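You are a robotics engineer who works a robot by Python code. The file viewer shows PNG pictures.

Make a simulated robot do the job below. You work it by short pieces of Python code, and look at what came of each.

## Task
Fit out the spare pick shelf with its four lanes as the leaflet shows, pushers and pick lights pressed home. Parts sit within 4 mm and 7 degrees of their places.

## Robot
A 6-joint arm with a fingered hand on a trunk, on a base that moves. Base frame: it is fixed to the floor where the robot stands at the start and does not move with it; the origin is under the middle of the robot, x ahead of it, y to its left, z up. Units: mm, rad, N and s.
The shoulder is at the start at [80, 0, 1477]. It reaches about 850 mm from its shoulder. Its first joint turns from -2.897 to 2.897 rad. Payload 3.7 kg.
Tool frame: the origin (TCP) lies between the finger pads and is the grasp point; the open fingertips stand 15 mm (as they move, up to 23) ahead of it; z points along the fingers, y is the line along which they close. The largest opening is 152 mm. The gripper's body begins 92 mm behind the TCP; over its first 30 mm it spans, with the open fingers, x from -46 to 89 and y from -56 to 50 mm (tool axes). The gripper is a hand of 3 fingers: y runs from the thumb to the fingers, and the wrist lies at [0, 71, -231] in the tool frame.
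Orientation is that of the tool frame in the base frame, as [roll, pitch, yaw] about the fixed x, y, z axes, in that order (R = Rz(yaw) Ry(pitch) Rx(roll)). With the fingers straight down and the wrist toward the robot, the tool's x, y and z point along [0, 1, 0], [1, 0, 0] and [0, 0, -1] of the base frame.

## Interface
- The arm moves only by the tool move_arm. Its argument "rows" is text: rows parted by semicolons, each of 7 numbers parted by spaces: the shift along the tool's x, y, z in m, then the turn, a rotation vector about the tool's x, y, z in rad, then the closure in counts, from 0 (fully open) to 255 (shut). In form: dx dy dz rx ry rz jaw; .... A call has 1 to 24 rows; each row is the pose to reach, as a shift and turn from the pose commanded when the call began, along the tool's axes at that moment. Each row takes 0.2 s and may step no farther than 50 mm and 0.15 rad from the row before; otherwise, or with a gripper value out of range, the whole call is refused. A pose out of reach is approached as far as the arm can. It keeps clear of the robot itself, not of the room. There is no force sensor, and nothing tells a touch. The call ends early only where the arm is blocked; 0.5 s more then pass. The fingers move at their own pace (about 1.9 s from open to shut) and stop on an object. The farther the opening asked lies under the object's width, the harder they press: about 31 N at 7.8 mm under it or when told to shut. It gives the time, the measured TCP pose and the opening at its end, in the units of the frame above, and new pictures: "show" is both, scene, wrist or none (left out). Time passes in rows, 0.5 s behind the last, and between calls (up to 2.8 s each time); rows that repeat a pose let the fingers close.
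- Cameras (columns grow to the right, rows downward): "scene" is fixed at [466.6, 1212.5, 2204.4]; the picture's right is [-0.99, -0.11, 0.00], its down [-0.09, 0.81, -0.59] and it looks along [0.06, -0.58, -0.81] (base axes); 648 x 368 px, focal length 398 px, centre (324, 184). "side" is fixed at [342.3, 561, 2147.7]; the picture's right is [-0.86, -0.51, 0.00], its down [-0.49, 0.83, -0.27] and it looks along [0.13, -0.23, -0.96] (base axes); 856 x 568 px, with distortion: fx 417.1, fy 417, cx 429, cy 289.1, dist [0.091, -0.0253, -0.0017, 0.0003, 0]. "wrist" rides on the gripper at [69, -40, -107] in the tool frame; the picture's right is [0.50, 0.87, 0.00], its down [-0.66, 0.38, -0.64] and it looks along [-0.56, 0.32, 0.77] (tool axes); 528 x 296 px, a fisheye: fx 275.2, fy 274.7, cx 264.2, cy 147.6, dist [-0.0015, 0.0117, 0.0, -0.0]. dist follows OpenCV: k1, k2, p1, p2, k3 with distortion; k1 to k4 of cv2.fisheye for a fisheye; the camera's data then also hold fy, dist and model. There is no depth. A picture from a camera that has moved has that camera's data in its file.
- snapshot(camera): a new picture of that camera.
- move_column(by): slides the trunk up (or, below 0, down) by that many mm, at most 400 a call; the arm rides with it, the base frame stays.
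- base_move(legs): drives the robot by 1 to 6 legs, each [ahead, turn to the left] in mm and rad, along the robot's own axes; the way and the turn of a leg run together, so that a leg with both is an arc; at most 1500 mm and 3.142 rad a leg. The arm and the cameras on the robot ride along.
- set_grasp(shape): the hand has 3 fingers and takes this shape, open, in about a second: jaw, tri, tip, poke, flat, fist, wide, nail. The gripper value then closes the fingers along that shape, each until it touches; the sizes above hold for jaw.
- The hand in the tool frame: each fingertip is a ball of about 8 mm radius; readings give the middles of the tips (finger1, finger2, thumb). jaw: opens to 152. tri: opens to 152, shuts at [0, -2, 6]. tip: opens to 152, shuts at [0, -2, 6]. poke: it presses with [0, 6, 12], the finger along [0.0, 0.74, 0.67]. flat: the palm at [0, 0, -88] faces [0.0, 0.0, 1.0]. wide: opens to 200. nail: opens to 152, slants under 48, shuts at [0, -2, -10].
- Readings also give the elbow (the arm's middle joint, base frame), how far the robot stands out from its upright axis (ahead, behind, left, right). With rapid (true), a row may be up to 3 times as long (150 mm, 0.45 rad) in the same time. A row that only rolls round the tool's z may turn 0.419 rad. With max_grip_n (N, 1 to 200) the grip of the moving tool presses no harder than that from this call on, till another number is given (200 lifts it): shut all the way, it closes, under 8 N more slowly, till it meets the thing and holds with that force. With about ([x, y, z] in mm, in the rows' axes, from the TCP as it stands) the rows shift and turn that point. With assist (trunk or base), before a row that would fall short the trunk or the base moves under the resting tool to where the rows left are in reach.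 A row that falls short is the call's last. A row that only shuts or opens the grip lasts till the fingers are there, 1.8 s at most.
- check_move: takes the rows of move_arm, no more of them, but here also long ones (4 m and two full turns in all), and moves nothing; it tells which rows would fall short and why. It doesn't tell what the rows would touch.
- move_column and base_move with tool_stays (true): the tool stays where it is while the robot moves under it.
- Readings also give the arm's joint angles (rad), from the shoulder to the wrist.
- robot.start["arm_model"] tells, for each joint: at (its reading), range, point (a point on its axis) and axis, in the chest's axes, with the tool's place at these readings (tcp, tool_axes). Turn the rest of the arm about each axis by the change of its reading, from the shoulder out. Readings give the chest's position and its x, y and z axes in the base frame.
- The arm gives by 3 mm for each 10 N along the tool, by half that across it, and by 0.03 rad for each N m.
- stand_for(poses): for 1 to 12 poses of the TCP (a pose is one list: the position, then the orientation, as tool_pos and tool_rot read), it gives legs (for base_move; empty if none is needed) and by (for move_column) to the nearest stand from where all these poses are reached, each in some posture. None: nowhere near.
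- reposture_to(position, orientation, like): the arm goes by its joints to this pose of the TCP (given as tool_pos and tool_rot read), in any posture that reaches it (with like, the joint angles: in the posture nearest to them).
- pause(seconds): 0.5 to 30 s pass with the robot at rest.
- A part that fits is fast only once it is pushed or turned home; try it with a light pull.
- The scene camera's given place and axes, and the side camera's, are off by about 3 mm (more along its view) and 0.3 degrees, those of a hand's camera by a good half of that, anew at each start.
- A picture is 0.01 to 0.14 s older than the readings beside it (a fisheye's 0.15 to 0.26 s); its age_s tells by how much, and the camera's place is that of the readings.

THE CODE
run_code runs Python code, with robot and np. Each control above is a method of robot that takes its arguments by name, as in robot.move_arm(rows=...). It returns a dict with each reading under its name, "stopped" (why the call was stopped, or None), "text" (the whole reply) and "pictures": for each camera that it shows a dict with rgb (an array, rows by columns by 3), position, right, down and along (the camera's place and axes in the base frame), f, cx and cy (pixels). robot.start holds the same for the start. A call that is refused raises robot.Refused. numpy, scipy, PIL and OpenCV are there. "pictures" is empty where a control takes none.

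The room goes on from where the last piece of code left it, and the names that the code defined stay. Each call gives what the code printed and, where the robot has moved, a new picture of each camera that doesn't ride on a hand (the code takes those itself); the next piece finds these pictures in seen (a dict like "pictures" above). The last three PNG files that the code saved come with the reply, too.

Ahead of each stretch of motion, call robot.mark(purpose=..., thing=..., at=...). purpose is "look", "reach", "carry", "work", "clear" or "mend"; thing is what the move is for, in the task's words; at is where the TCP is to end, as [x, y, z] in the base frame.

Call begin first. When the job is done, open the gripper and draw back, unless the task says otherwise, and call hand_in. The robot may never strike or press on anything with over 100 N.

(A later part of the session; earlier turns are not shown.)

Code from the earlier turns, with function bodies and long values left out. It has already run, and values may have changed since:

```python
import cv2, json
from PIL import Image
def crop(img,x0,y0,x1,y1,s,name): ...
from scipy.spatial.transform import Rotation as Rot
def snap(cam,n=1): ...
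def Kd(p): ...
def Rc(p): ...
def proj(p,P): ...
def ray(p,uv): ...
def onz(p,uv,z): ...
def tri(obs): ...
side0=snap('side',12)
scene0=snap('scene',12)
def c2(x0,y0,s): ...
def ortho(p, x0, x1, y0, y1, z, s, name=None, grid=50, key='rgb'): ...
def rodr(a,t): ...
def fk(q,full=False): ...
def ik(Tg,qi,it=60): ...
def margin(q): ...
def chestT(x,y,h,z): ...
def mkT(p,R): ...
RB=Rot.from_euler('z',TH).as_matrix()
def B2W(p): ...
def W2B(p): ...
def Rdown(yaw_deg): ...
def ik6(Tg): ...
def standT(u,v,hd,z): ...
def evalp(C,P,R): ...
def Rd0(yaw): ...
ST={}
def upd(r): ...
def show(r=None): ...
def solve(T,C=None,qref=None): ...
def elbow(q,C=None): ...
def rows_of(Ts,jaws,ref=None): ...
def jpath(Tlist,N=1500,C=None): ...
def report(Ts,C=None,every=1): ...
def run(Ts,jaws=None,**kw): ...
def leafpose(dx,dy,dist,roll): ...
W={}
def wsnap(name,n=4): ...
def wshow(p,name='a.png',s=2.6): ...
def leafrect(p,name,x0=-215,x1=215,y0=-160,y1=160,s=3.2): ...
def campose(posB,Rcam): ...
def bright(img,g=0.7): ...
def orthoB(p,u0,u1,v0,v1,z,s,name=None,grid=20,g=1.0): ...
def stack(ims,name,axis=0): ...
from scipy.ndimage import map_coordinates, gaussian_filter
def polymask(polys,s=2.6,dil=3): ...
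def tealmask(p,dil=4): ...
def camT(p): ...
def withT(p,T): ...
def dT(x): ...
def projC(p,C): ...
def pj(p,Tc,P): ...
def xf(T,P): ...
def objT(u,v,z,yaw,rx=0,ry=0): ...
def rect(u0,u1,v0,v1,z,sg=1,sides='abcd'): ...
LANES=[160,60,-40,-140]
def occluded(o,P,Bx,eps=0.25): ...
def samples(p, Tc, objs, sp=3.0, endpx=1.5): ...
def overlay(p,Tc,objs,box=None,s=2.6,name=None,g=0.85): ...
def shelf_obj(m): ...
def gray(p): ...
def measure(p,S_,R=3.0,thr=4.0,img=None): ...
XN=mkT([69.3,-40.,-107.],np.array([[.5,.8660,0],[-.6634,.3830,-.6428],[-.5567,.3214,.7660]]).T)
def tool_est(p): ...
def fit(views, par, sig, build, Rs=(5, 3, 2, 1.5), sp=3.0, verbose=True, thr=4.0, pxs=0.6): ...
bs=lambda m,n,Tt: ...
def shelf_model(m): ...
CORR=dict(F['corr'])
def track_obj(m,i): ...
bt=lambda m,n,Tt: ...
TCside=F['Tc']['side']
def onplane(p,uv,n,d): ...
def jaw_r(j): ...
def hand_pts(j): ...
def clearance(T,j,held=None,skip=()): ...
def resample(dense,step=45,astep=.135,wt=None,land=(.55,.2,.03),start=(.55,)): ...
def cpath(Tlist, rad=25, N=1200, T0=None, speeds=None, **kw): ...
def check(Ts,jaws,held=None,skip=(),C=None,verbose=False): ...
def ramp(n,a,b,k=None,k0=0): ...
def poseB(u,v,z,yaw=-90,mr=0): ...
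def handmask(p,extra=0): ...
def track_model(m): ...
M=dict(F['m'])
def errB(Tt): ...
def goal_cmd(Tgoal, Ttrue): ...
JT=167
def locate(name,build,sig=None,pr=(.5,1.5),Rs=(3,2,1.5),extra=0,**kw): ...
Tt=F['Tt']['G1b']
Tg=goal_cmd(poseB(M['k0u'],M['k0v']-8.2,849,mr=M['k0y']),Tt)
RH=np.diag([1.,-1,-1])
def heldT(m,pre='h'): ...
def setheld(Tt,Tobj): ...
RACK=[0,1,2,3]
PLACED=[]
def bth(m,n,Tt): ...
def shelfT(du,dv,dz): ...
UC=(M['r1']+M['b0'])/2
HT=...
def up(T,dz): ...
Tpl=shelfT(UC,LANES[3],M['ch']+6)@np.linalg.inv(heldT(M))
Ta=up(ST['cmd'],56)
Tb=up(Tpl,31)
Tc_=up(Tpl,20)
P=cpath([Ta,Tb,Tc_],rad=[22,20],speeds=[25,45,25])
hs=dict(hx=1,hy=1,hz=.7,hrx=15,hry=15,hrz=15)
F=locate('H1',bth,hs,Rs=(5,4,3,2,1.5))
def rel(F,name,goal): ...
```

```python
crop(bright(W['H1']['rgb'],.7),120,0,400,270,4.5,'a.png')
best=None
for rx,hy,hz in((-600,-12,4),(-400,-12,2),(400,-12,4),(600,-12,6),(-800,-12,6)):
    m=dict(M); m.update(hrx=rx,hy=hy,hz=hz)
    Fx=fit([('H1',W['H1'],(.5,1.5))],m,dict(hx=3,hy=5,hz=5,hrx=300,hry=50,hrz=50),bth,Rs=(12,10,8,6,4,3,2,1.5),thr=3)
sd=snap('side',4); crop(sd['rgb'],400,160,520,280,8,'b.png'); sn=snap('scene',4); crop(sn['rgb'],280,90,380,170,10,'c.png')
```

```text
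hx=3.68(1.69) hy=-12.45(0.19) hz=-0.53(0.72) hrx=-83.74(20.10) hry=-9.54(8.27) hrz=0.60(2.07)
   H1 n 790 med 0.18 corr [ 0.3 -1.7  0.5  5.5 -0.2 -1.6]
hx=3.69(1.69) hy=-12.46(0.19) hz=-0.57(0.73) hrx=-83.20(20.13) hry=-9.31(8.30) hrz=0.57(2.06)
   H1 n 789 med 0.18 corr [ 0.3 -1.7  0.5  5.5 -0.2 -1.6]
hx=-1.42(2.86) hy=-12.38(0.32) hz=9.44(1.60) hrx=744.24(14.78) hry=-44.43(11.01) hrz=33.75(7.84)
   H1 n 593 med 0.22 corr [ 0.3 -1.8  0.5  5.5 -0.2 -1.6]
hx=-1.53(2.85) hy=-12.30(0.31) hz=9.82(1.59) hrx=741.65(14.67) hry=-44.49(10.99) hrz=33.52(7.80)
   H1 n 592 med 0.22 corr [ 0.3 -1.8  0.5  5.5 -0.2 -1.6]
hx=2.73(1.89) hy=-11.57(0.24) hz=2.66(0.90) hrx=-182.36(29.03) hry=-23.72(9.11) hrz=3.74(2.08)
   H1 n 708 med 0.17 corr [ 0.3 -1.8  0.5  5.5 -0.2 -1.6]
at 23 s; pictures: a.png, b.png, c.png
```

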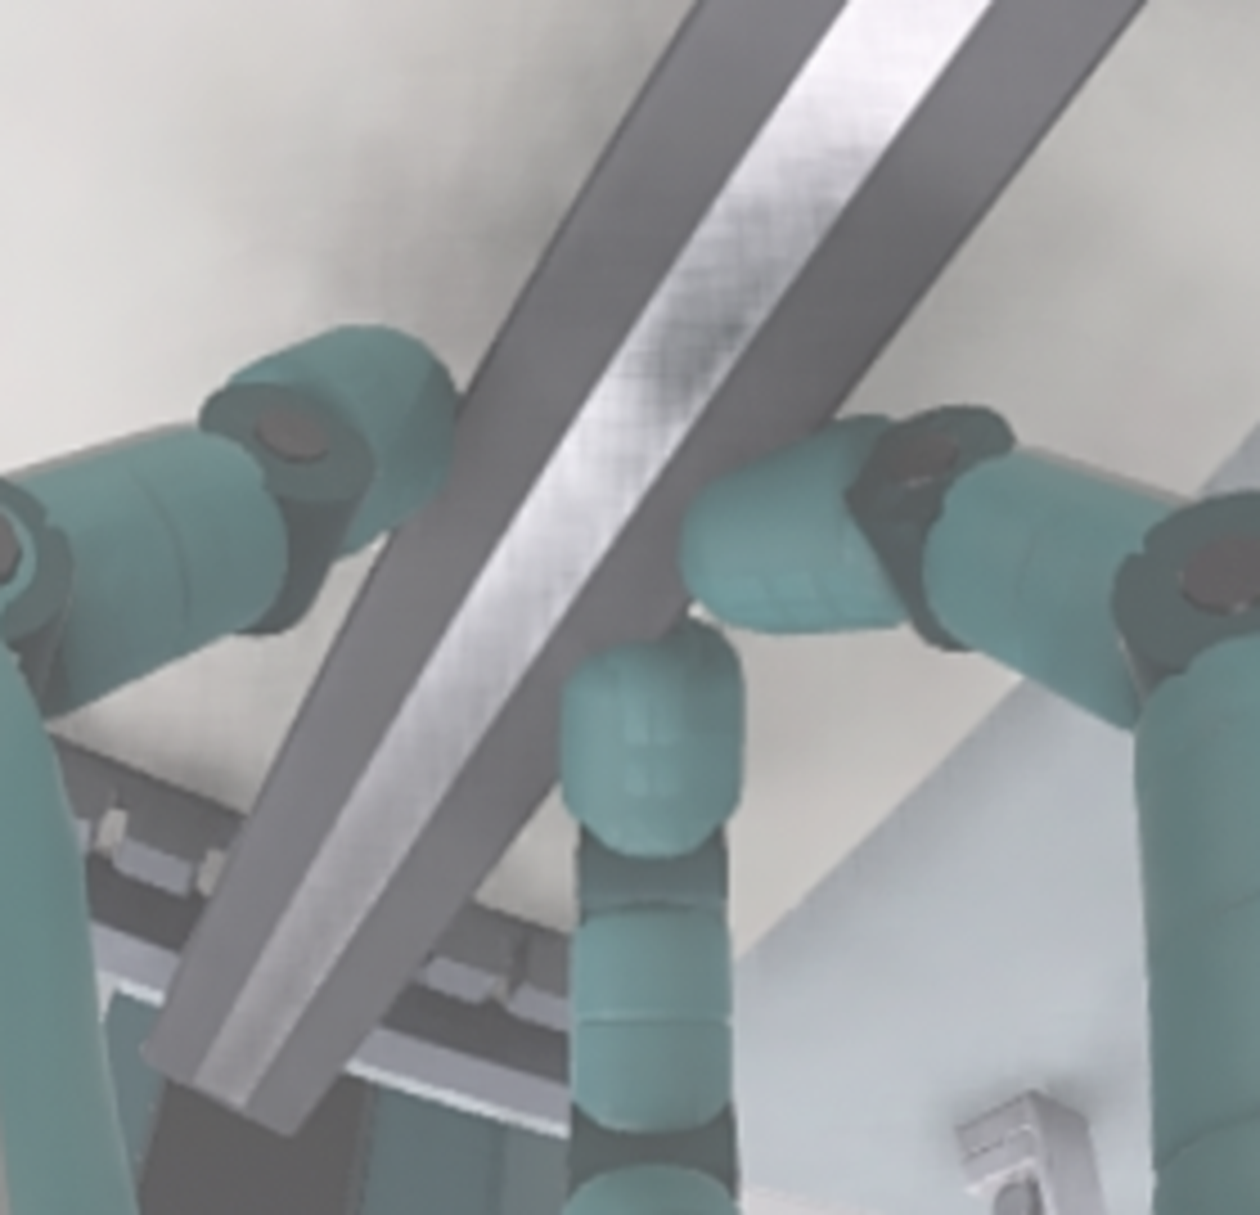

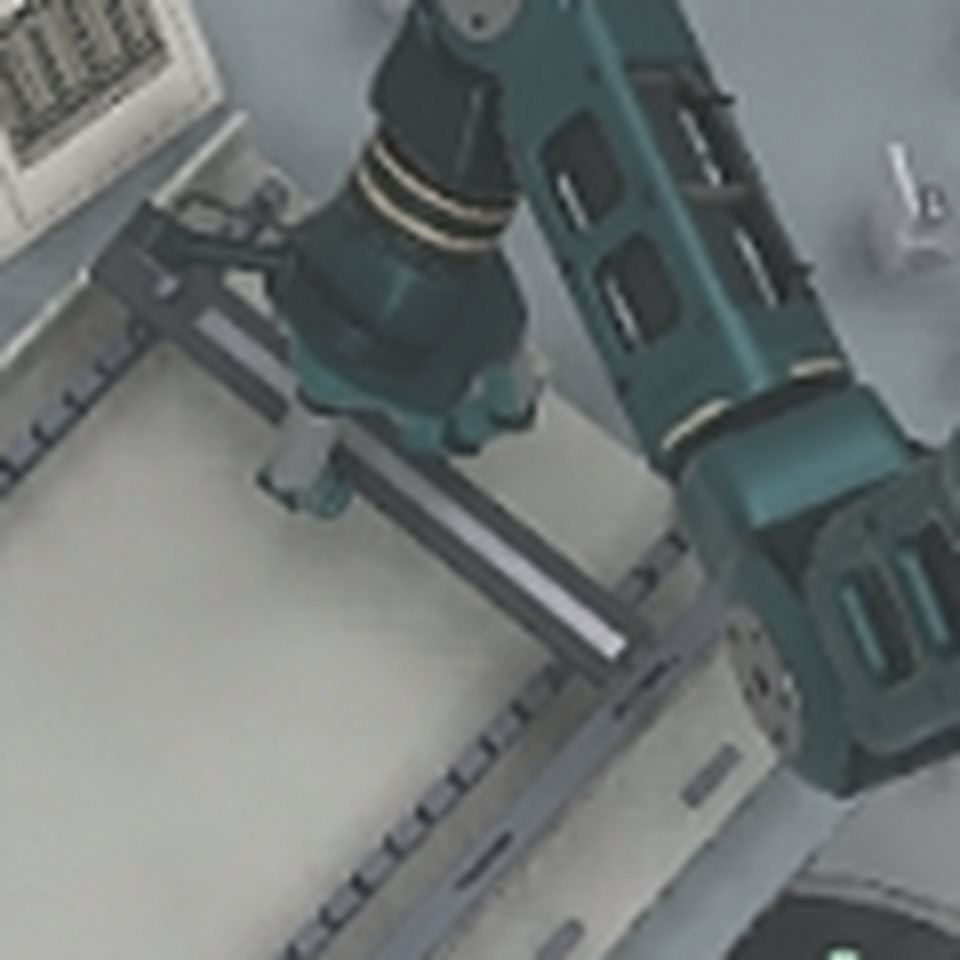

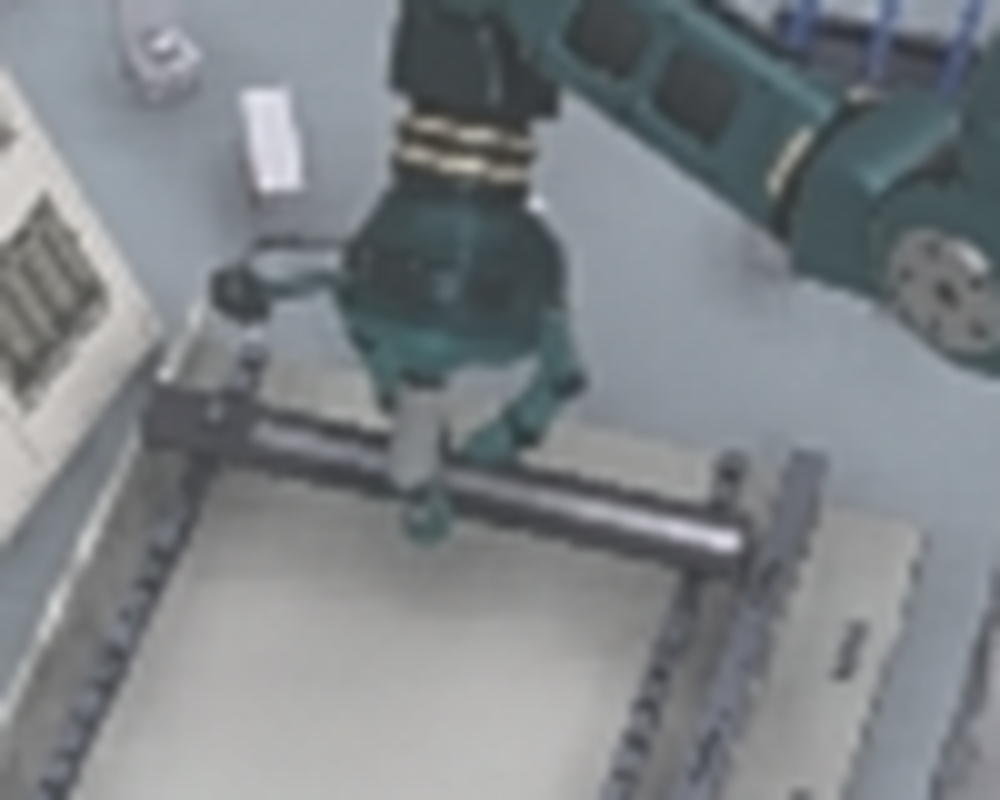

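```python
def handmask(p,extra=0):
    m=np.zeros((296,528),np.uint8); q=withT(p,XN)
    for t,a in zip(p['r']['fingertips'],np.radians([30,150,270])):
        t=np.array(t); d=np.array([np.cos(a),np.sin(a),0]); r=t@d
        rm=np.interp(r,[8,12,32,40,84],[50,52,58.5,62,70.5])
        ch=[(t+d*1.5,10.5),(t+d*2+[0,0,-22],11),(d*rm+[0,0,-50],11.5),(d*(rm*.45+15)+[0,0,-88],13),(d*37+[0,0,-104],15)]
        for (A,ra),(B_,rb) in zip(ch[:-1],ch[1:]):
            for f in np.linspace(0,1,12):
                c=A+(B_-A)*f; v=c-XN[:3,3]; D=np.linalg.norm(v); v/=D; e1=np.cross(v,[0,.3,1]); e1/=np.linalg.norm(e1); e2=np.cross(v,e1); rr=ra+(rb-ra)*f+extra
                k=np.linspace(0,6.28,20)[:,None]; uv=proj(q,c+rr*(np.cos(k)*e1+np.sin(k)*e2)); cv2.fillConvexPoly(m,uv.round().astype(np.int32),1)
    m=cv2.dilate(m,np.ones((5,5),np.uint8))>0
    m[290:,200:330]=True
    return m|tealmask(p,3)
def showmask(p):
    im=bright(p['rgb'],.8).copy(); e=cv2.morphologyEx(p['mask'].astype(np.uint8),cv2.MORPH_GRADIENT,np.ones((2,2),np.uint8))>0; im[e]=(255,0,0); return im
for n in('H1','G1c','G1','S1'): W[n]['mask2']=handmask(W[n])
Image.fromarray(np.concatenate([np.concatenate([showmask({**W[n],'mask':W[n]['mask2']}) for n in pr],1) for pr in(('H1','G1c'),('G1','S1'))],0)).resize((1500,841)).save('a.png')
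W['H1']['mask']=W['H1']['mask2']
def armmask(p,Tc):
    m=np.zeros(p['rgb'].shape[:2],np.uint8); e=elbow(ST['q']); T=ST['T']
    ch=[(e[0]+[0,0,150],170),(e[0],110),(e[1],75),(e[2],62),(e[4],55),(e[5],45),(xf(T,[0,0,-120]),55),(xf(T,[0,0,-95]),45)]
    segs=list(zip(ch[:-1],ch[1:]))+[((xf(T,[0,0,-140]),15),(xf(T,[85,-48,-125]),24))]
    for t,a in zip(ST['r']['fingertips'],np.radians([30,150,270])):
        d=np.array([np.cos(a),np.sin(a),0]); segs+=[((xf(T,t),12),(xf(T,d*60+[0,0,-50]),14)),((xf(T,d*60+[0,0,-50]),14),(xf(T,d*38+[0,0,-100]),16))]
    for (A,ra),(B_,rb) in segs:
        for f in np.linspace(0,1,15):
            c=A+(B_-A)*f; uv=pj(p,Tc,c[None])[0]; z=(c-Tc[:3,3])@Tc[:3,2]; cv2.circle(m,tuple(uv.round().astype(int)),int((ra+(rb-ra)*f)*p['f']/z*1.05+1.5),1,-1)
    return m>0
def sidesnap(n=4):
    p=snap('side',n); p=withT(p,TCside); p['mask']=armmask(p,TCside); return p
TCside=camT(side0)@dT(CORR['side'])
def setk(m,i,T):
    e=Rot.from_matrix(RB.T@T[:3,:3]).as_euler('ZYX')*1000; p=W2B(T[:3,3]); m.update({'k%du'%i:p[0],'k%dv'%i:p[1],'k%dz'%i:p[2],'k%dy'%i:e[0],'k%dry'%i:e[1],'k%drx'%i:e[2]})
sd=sidesnap(); m=dict(M); m.update(hx=2,hy=-12.4,hz=-.5,hrx=-80,hry=-9,hrz=.6); setk(m,0,F['Tt']['H1']@heldT(m))
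ks=lambda i,a=3,b=30,c=100:{'k%du'%i:a,'k%dv'%i:a,'k%dz'%i:a,'k%dy'%i:b,'k%dry'%i:b,'k%drx'%i:c}
F=fit([('H1',W['H1'],(.8,3)),('side',sd,(.3,.3))],m,ks(0),bt,Rs=(4,3,2,1.5),thr=3)
overlay(W['H1'],F['Tc']['H1'],bt(F['m'],0,0),name='b.png',g=.7); overlay(sd,F['Tc']['side'],bt(F['m'],0,0),box=(395,160,520,280),s=8,name='c.png')
def relk(F,i,goal,name=None):
    D=np.linalg.inv(goal)@track_obj(F['m'],i)[0]; print('part against its place: mm',D[:3,3].round(2),'mrad',(Rot.from_matrix(D[:3,:3]).as_rotvec()*1000).round(1),errB(F['Tt'][name]) if name else ''); return D
relk(F,0,shelfT(UC,LANES[3],M['ch']+6),'H1'); print((np.linalg.inv(F['Tt']['H1'])@track_obj(F['m'],0)[0])[:3,3])
```

```text
k0u=582.62(1.03) k0v=137.48(0.35) k0z=896.20(0.81) k0y=-1.42(2.67) k0ry=10.77(7.24) k0rx=-84.41(20.34)
   H1 n 825 med 0.15 corr [ 0.2 -1.4  0.7  8.2 -0.4 -0.1]
   side n 827 med 0.19 corr [-0.1  0.1  0.1 -0.1 -0.1 -0. ]
part against its place: mm [ 2.34  5.76 23.72] mrad [-84.4  10.8  -0. ] (array([-1.15,  2.12,  0.44]), array([ 4.5,  5.5, -3.2]))
[  3.62161681 -12.55487512  -1.10110048]
at 23 s; pictures: a.png, b.png, c.png
```

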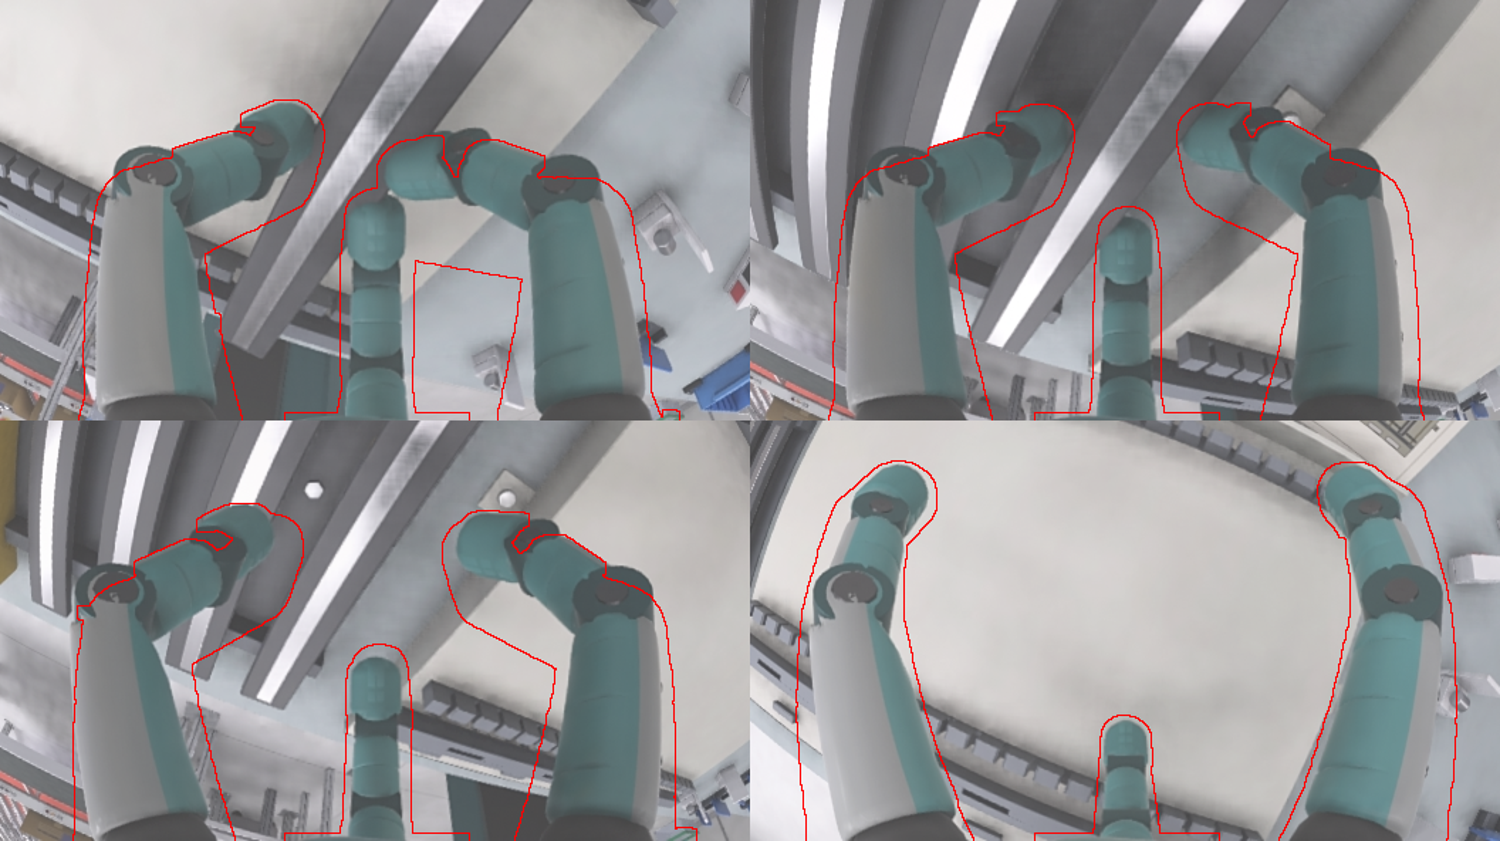

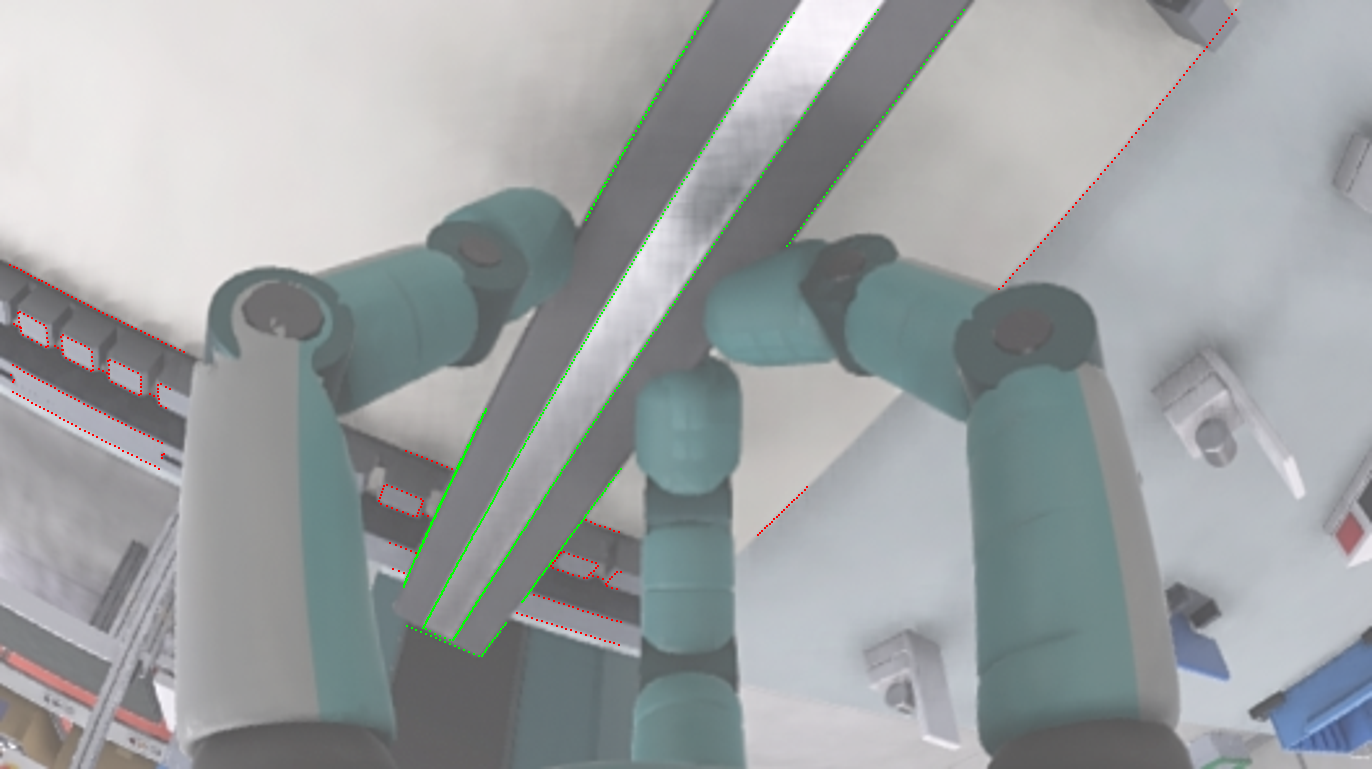

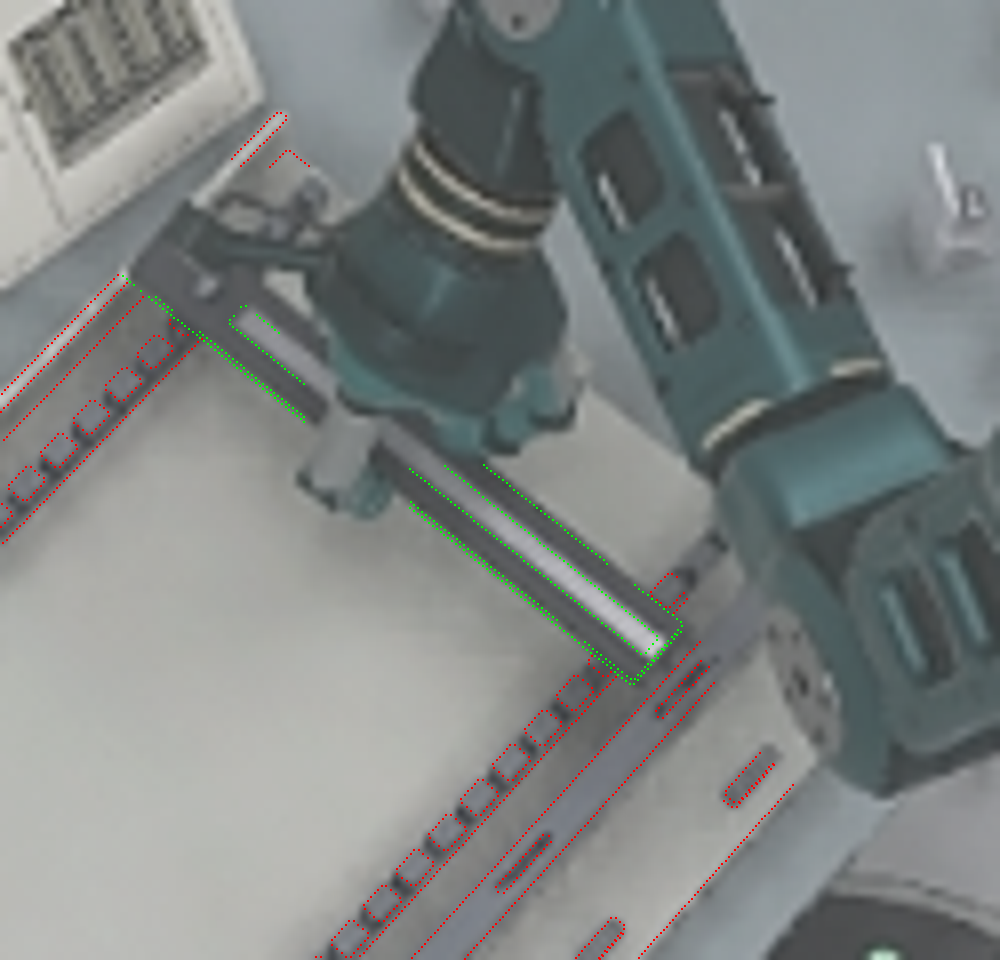

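```python
def handmask(p,extra=0):
    m=np.zeros((296,528),np.uint8); q=withT(p,XN)
    for t,a in zip(p['r']['fingertips'],np.radians([30,150,270])):
        t=np.array(t); d=np.array([np.cos(a),np.sin(a),0]); r=t@d
        rm=np.interp(r,[8,12,32,40,84],[53,55,62,65,71]); zm=np.interp(r,[8,32,84],[-45,-45,-50]); rd=np.interp(r,[8,12,32,84],[9,11,11,0])
        ch=[(t+d*1.5,9.5),(t+d*(1+rd)+[0,0,-20],10.5),(d*rm+[0,0,zm],11),(d*(rm*.42+16)+[0,0,-84],10.5),(d*37+[0,0,-104],11)]
        for (A,ra),(B_,rb) in zip(ch[:-1],ch[1:]):
            for f in np.linspace(0,1,12):
                c=A+(B_-A)*f; v=c-XN[:3,3]; D=np.linalg.norm(v); v/=D; e1=np.cross(v,[0,.3,1]); e1/=np.linalg.norm(e1); e2=np.cross(v,e1); rr=ra+(rb-ra)*f+extra
                k=np.linspace(0,6.28,20)[:,None]; uv=proj(q,c+rr*(np.cos(k)*e1+np.sin(k)*e2)); cv2.fillConvexPoly(m,uv.round().astype(np.int32),1)
    m=cv2.dilate(m,np.ones((5,5),np.uint8))>0
    m[290:,200:330]=True
    a=p['rgb'].astype(float); tm=((a[...,1]-a[...,0])>22)&((a[...,2]-a[...,0])>20)&(np.abs(a[...,2]-a[...,1])<8)
    tm=cv2.dilate(cv2.morphologyEx(tm.astype(np.uint8),cv2.MORPH_OPEN,np.ones((3,3),np.uint8)),np.ones((5,5),np.uint8))>0
    return m|(tm&(cv2.dilate(m.astype(np.uint8),np.ones((13,13),np.uint8))>0))
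for n in('H1','G1c','G1','S1'): W[n]['mask2']=handmask(W[n])
Image.fromarray(np.concatenate([np.concatenate([showmask({**W[n],'mask':W[n]['mask2']}) for n in pr],1) for pr in(('H1','G1c'),('G1','S1'))],0)).resize((1500,841)).save('a.png')
W['H1']['mask']=W['H1']['mask2']
pc=withT(W['H1'],F['Tc']['H1']); z45=c2(120,0,4.5); s8=c2(395,160,8)
print('FL',[ (W2B(x) if i==0 else x) for i,x in enumerate(tri([(pc,z45(140,1050)),(sd,s8(630,680))]))]); print('FR',[ (W2B(x) if i==0 else x) for i,x in enumerate(tri([(pc,z45(291,1136)),(sd,s8(682,628))]))])
res=[]
for rx in(-100,-300,-500):
    m=dict(F['m']); m['k0rx']=rx; m['k0u']=580.5
    Fx=fit([('H1',W['H1'],(.8,3),F['corr']['H1']),('side',sd,(.3,.3))],m,ks(0,3,30,200),bt,Rs=(6,5,4,3,2,1.5),thr=3); res.append(Fx)
stack([overlay(W['H1'],Fx['Tc']['H1'],bt(Fx['m'],0,0),box=(130,170,260,270),s=6,g=.7) for Fx in (res[0],res[2])],'b.png',1)
```

```text
FL [array([445.34235718, 152.64976506, 893.09965823]), [array([0.3, 0.3]), array([-0.1,  0.1])]]
FR [array([443.06226914, 122.70885499, 898.32864463]), [array([-0.7, -0.5]), array([ 0.1, -0.2])]]
k0u=582.49(1.02) k0v=137.50(0.36) k0z=896.29(0.85) k0y=-1.37(2.72) k0ry=9.48(7.54) k0rx=-86.84(20.85)
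   H1 n 898 med 0.15 corr [ 0.2 -1.4  0.7  8.4 -0.3  0.1]
   side n 827 med 0.19 corr [-0.1  0.1  0.1 -0.1 -0.1 -0. ]
k0u=582.46(1.02) k0v=137.52(0.36) k0z=896.39(0.86) k0y=-1.17(2.74) k0ry=8.65(7.64) k0rx=-90.27(21.09)
   H1 n 892 med 0.15 corr [ 0.2 -1.4  0.7  8.4 -0.3  0.1]
   side n 827 med 0.19 corr [-0.1  0.1  0.1 -0.1 -0.1 -0. ]
k0u=582.44(1.02) k0v=137.56(0.36) k0z=896.51(0.88) k0y=-0.90(2.76) k0ry=7.56(7.75) k0rx=-94.69(21.26)
   H1 n 886 med 0.15 corr [ 0.2 -1.4  0.7  8.3 -0.3  0.1]
   side n 826 med 0.19 corr [-0.1  0.1  0.1 -0.1 -0.1 -0. ]
at 23 s; pictures: a.png, b.png
```

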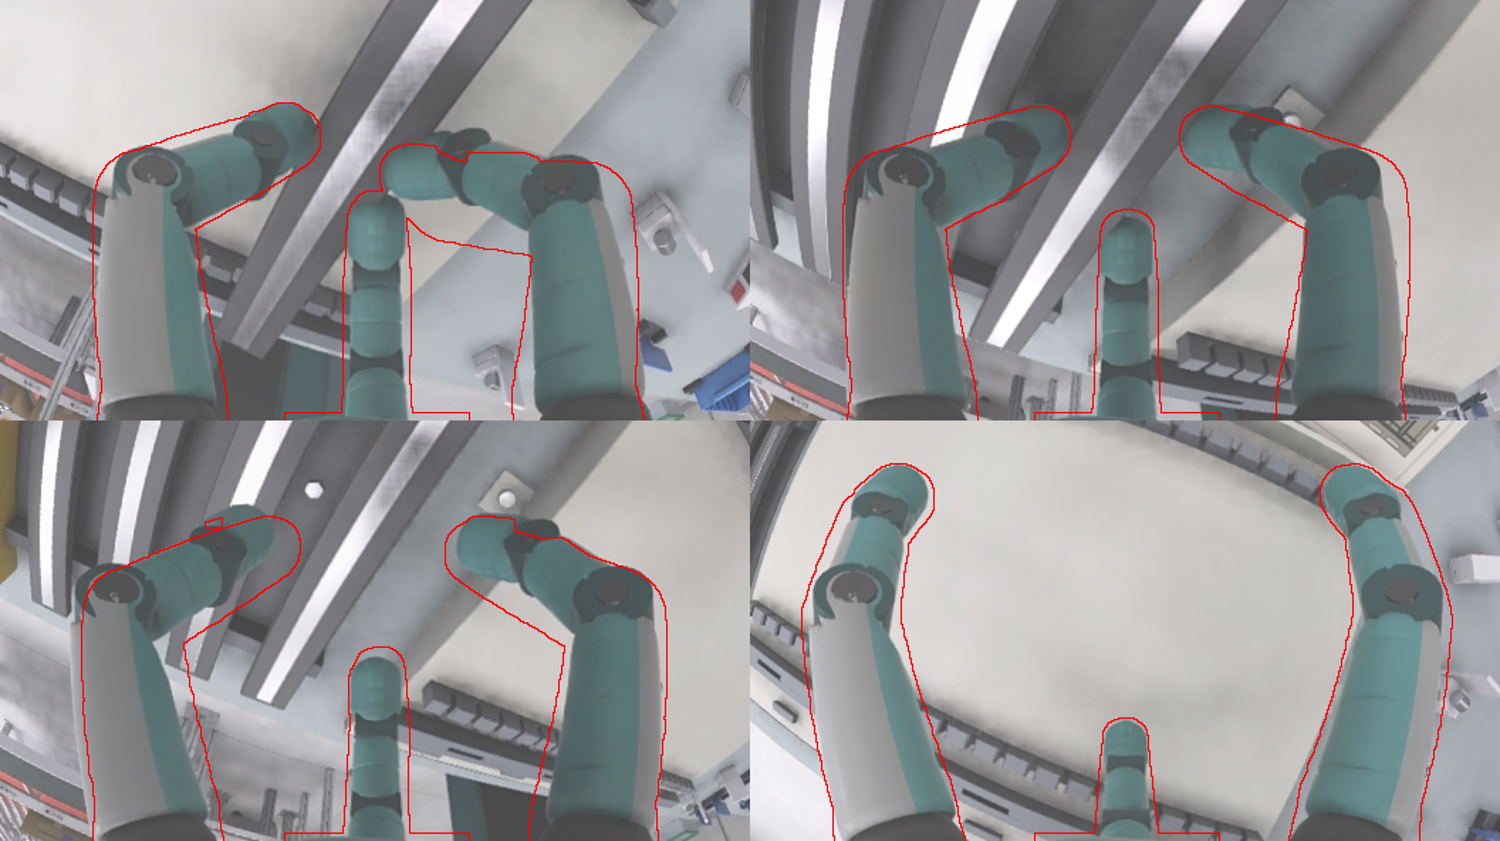

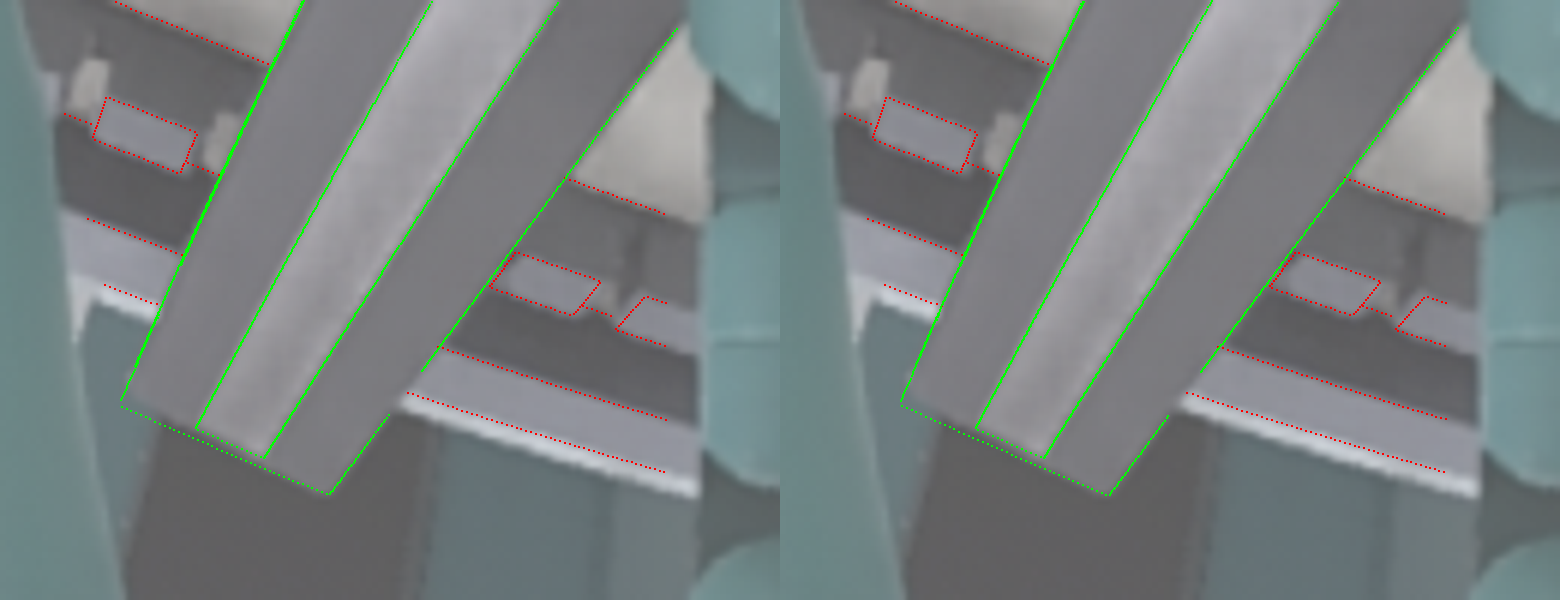

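```python
def track_model(m,light=False):
    L=m['tL']/2;w=m['tW']/2;h=m['tH']
    E=rect(-L,L,-w,w,0,0,'ab')+rect(-100,95,-w,w,0,0 if light else 1,'cd')+rect(-L,L,-w,w,-h,-1)+rect(m['ts0'],m['ts1'],-m['tsw']/2,m['tsw']/2,m['tsh'],1)
    E+=rect(-L,-112,-w,w,0,0,'cd')+rect(108,L,-w,w,0,0,'cd')
    a,b,c=m['tu']-m['tuw']/2,m['tu']+m['tuw']/2,m['tul']/2
    E+=rect(a,b,-c,c,m['tuh'],1)
    return np.array(E,float),np.array([[(-L,-w,-h),(L,w,0)],[(a,-c,0),(b,c,m['tuh'])]],float)
def track_obj(m,i): return (objT(m['k%du'%i],m['k%dv'%i],m.get('k%dz'%i,m['tz']),m['k%dy'%i],m.get('k%drx'%i,0),m.get('k%dry'%i,0)),*track_model(m,i not in RACK))
res=[]
for rx in(-170,-300):
    m=dict(F['m']); m['k0rx']=rx; m['k0u']=581.5
    Fx=fit([('H1',W['H1'],(.8,3),F['corr']['H1']),('side',sd,(.3,.3))],m,ks(0,3,30,200),bt,Rs=(4,3,2,1.5,1.5),thr=3,sp=2); res.append(Fx)
    relk(Fx,0,shelfT(UC,LANES[3],M['ch']+6),'H1'); print((np.linalg.inv(Fx['Tt']['H1'])@track_obj(Fx['m'],0)[0])[:3,3])
overlay(W['H1'],Fx['Tc']['H1'],bt(Fx['m'],0,0),box=(120,0,400,270),s=4.5,g=.7,name='a.png'); overlay(sd,Fx['Tc']['side'],bt(Fx['m'],0,0),box=(400,175,495,255),s=12,name='b.png');
```

```text
k0u=582.34(1.01) k0v=137.75(0.31) k0z=897.15(0.59) k0y=0.84(2.47) k0ry=-0.68(5.14) k0rx=-155.57(25.70)
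   H1 n 1260 med 0.14 corr [ 0.3 -1.4  0.6  8.2 -0.3 -0.2]
   side n 1245 med 0.19 corr [-0.1  0.1  0.1 -0.1 -0.1 -0. ]
part against its place: mm [ 2.07  6.04 24.67] mrad [-155.6   -0.8    1.7] (array([-1.11,  2.15,  0.47]), array([ 4.5,  5.4, -3.2]))
[  3.30703542 -12.80173087  -2.02161191]
k0u=582.31(1.01) k0v=137.75(0.31) k0z=897.11(0.59) k0y=0.86(2.48) k0ry=-0.73(5.15) k0rx=-159.95(25.50)
   H1 n 1259 med 0.14 corr [ 0.3 -1.4  0.6  8.2 -0.3 -0.2]
   side n 1245 med 0.19 corr [-0.1  0.1  0.1 -0.1 -0.1 -0. ]
part against its place: mm [ 2.04  6.03 24.63] mrad [-159.9   -0.9    1.8] (array([-1.11,  2.15,  0.47]), array([ 4.5,  5.4, -3.2]))
[  3.27561419 -12.79817331  -1.97903266]
at 23 s; pictures: a.png, b.png
```

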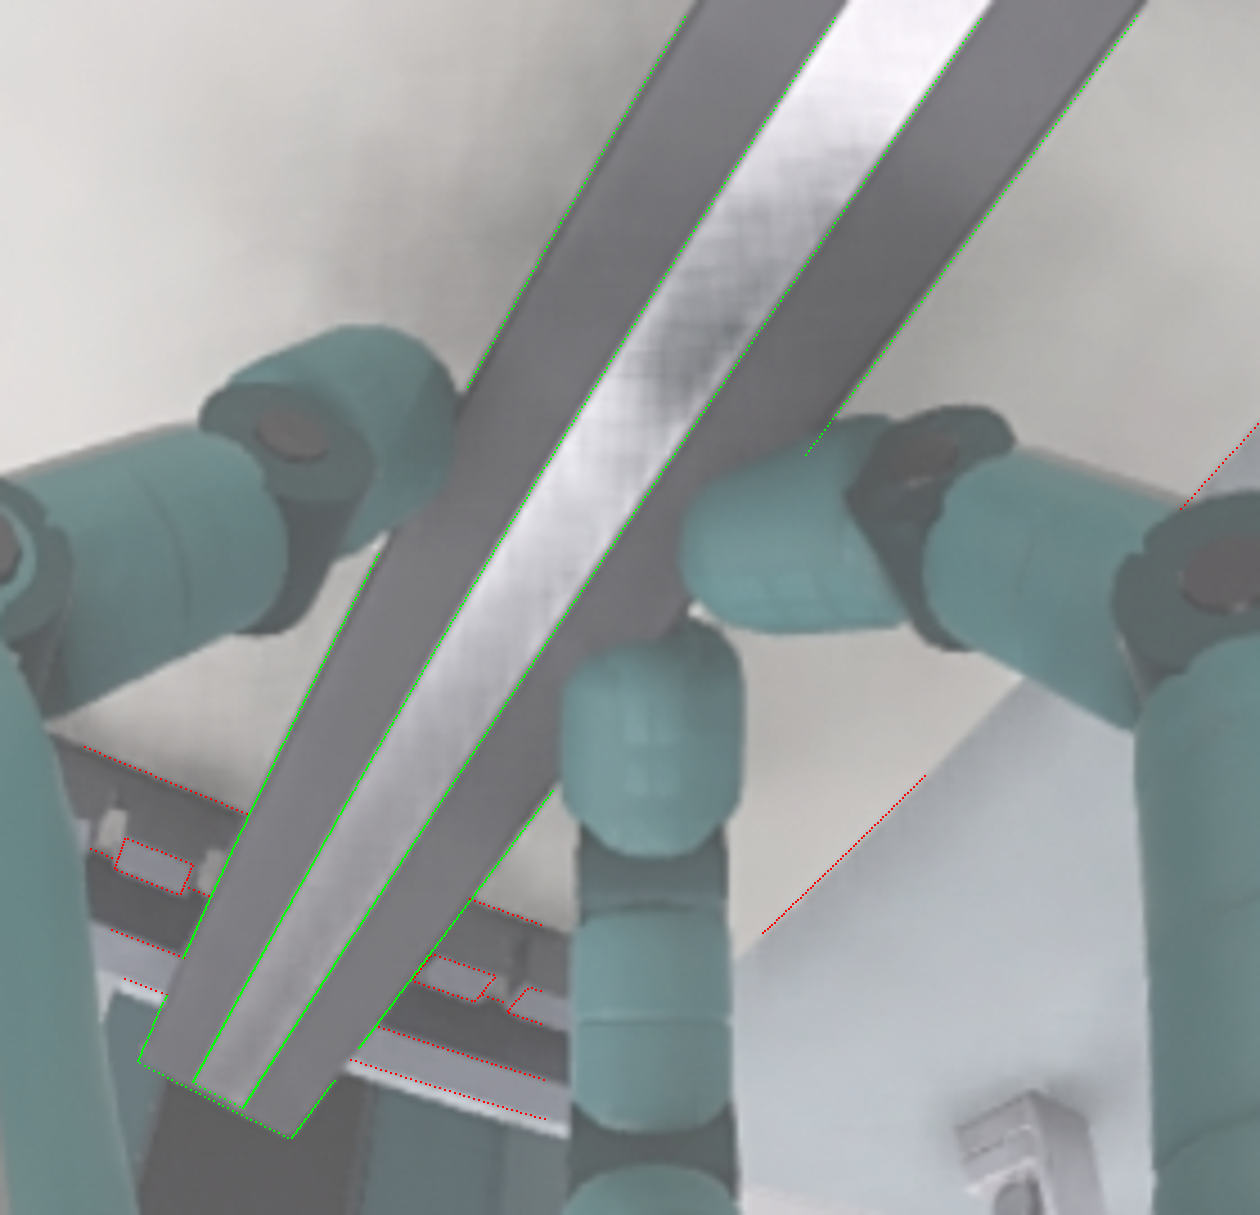

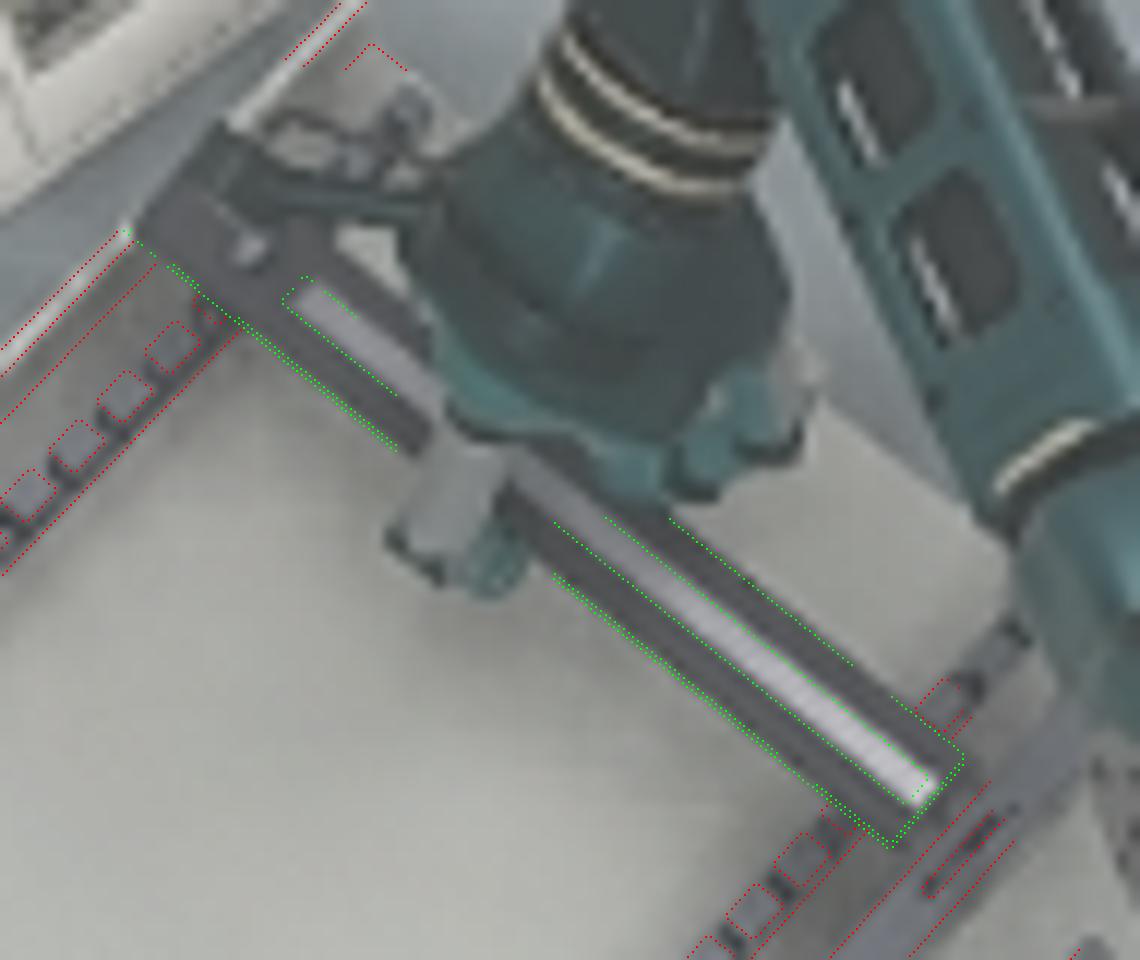

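```python
rk=RACK; RACK=[0,1,2,3]
Fs=fit([('scene',scene0,(4,6))],M,{'yaw':.01},bt,Rs=(3,2,1.5,1.5),sp=1.5); TCscene=Fs['Tc']['scene']; RACK=rk
def scenesnap(n=4):
    p=snap('scene',n); p=withT(p,TCscene); p['mask']=armmask(p,TCscene); return p
sn=scenesnap(8); sd=sidesnap(8)
# stud and strip ends, as blobs, against the same in the rack
def cen(p,P,rad=3):
    uv=proj(p,P)[0]; G=gray(p); 
    for it in range(5):
        y,x=np.mgrid[-rad:rad+.1:.25,-rad:rad+.1:.25]; a=map_coordinates(G,[uv[1]+y,uv[0]+x],order=1); w=np.clip(a-(a.max()+np.median(a))/2,0,None)*(x*x+y*y<rad*rad); uv=uv+[(w*x).sum()/w.sum(),(w*y).sum()/w.sum()]
    return uv
To=track_obj(Fx['m'],0)[0]; Pst=xf(To,[M['tu'],0,M['tuh']])
X,e=tri([(sd,cen(sd,Pst,2.5)),(sn,cen(sn,Pst,2))]); print('stud held',W2B(X),'model',W2B(Pst),e)
for i in(1,2,3):
    Pst=xf(track_obj(M,i)[0],[M['tu'],0,M['tuh']]); X,e=tri([(sd,cen(sd,Pst,2.5)),(sn,cen(sn,Pst,2))]); print('stud rack',W2B(X)-W2B(Pst),e)
Fy=fit([('H1',W['H1'],(.8,3),F['corr']['H1']),('side',sd,(.3,.3)),('scene',sn,(.3,.3))],Fx['m'],{**ks(0,3,30,200),'tW':.7,'tsw':.3},bt,Rs=(3,2,1.5,1.5),thr=3,sp=1.5)
relk(Fy,0,shelfT(UC,LANES[3],M['ch']+6),'H1')
overlay(sn,Fy['Tc']['scene'],bt(Fy['m'],0,0),box=(285,115,370,165),s=16,name='a.png'); crop(sd['rgb'],400,175,495,255,12,'b.png')
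```

```text
yaw=-0.96(0.01)
   scene n 1304 med 0.14 corr [-1.5  0.7  2.5 -2.   1.3 -2.1]
stud held [683.25852572 140.03319616 908.01100862] model [687.01877153 139.2673998  906.05373188] [array([-0.1, -0.1]), array([0.1, 0.1])]
stud rack [ 1.01109521 -0.40512168 -1.98770251] [array([-0., -0.]), array([0., 0.])]
stud rack [ 0.23051728 -0.24694247 -0.10811416] [array([0., 0.]), array([-0., -0.])]
stud rack [-0.42545137 -0.36515525  1.74589259] [array([-0., -0.]), array([0., 0.])]
k0u=582.15(0.80) k0v=137.56(0.33) k0z=896.46(0.68) k0y=-0.58(2.50) k0ry=3.60(5.08) k0rx=-160.01(24.42) tW=31.31(0.20) tsw=9.76(0.14)
   H1 n 1677 med 0.10 corr [ 0.3 -1.4  0.6  8.3 -0.1 -0.3]
   side n 1651 med 0.19 corr [-0.1  0.1  0.2 -0.1 -0.1  0. ]
   scene n 1241 med 0.16 corr [-0.  0.  0. -0. -0. -0.]
part against its place: mm [ 1.88  5.85 23.98] mrad [-160.     3.6    0.7] (array([-1.07,  2.15,  0.51]), array([ 4.5,  5.2, -3.1]))
at 23 s; pictures: a.png, b.png
```

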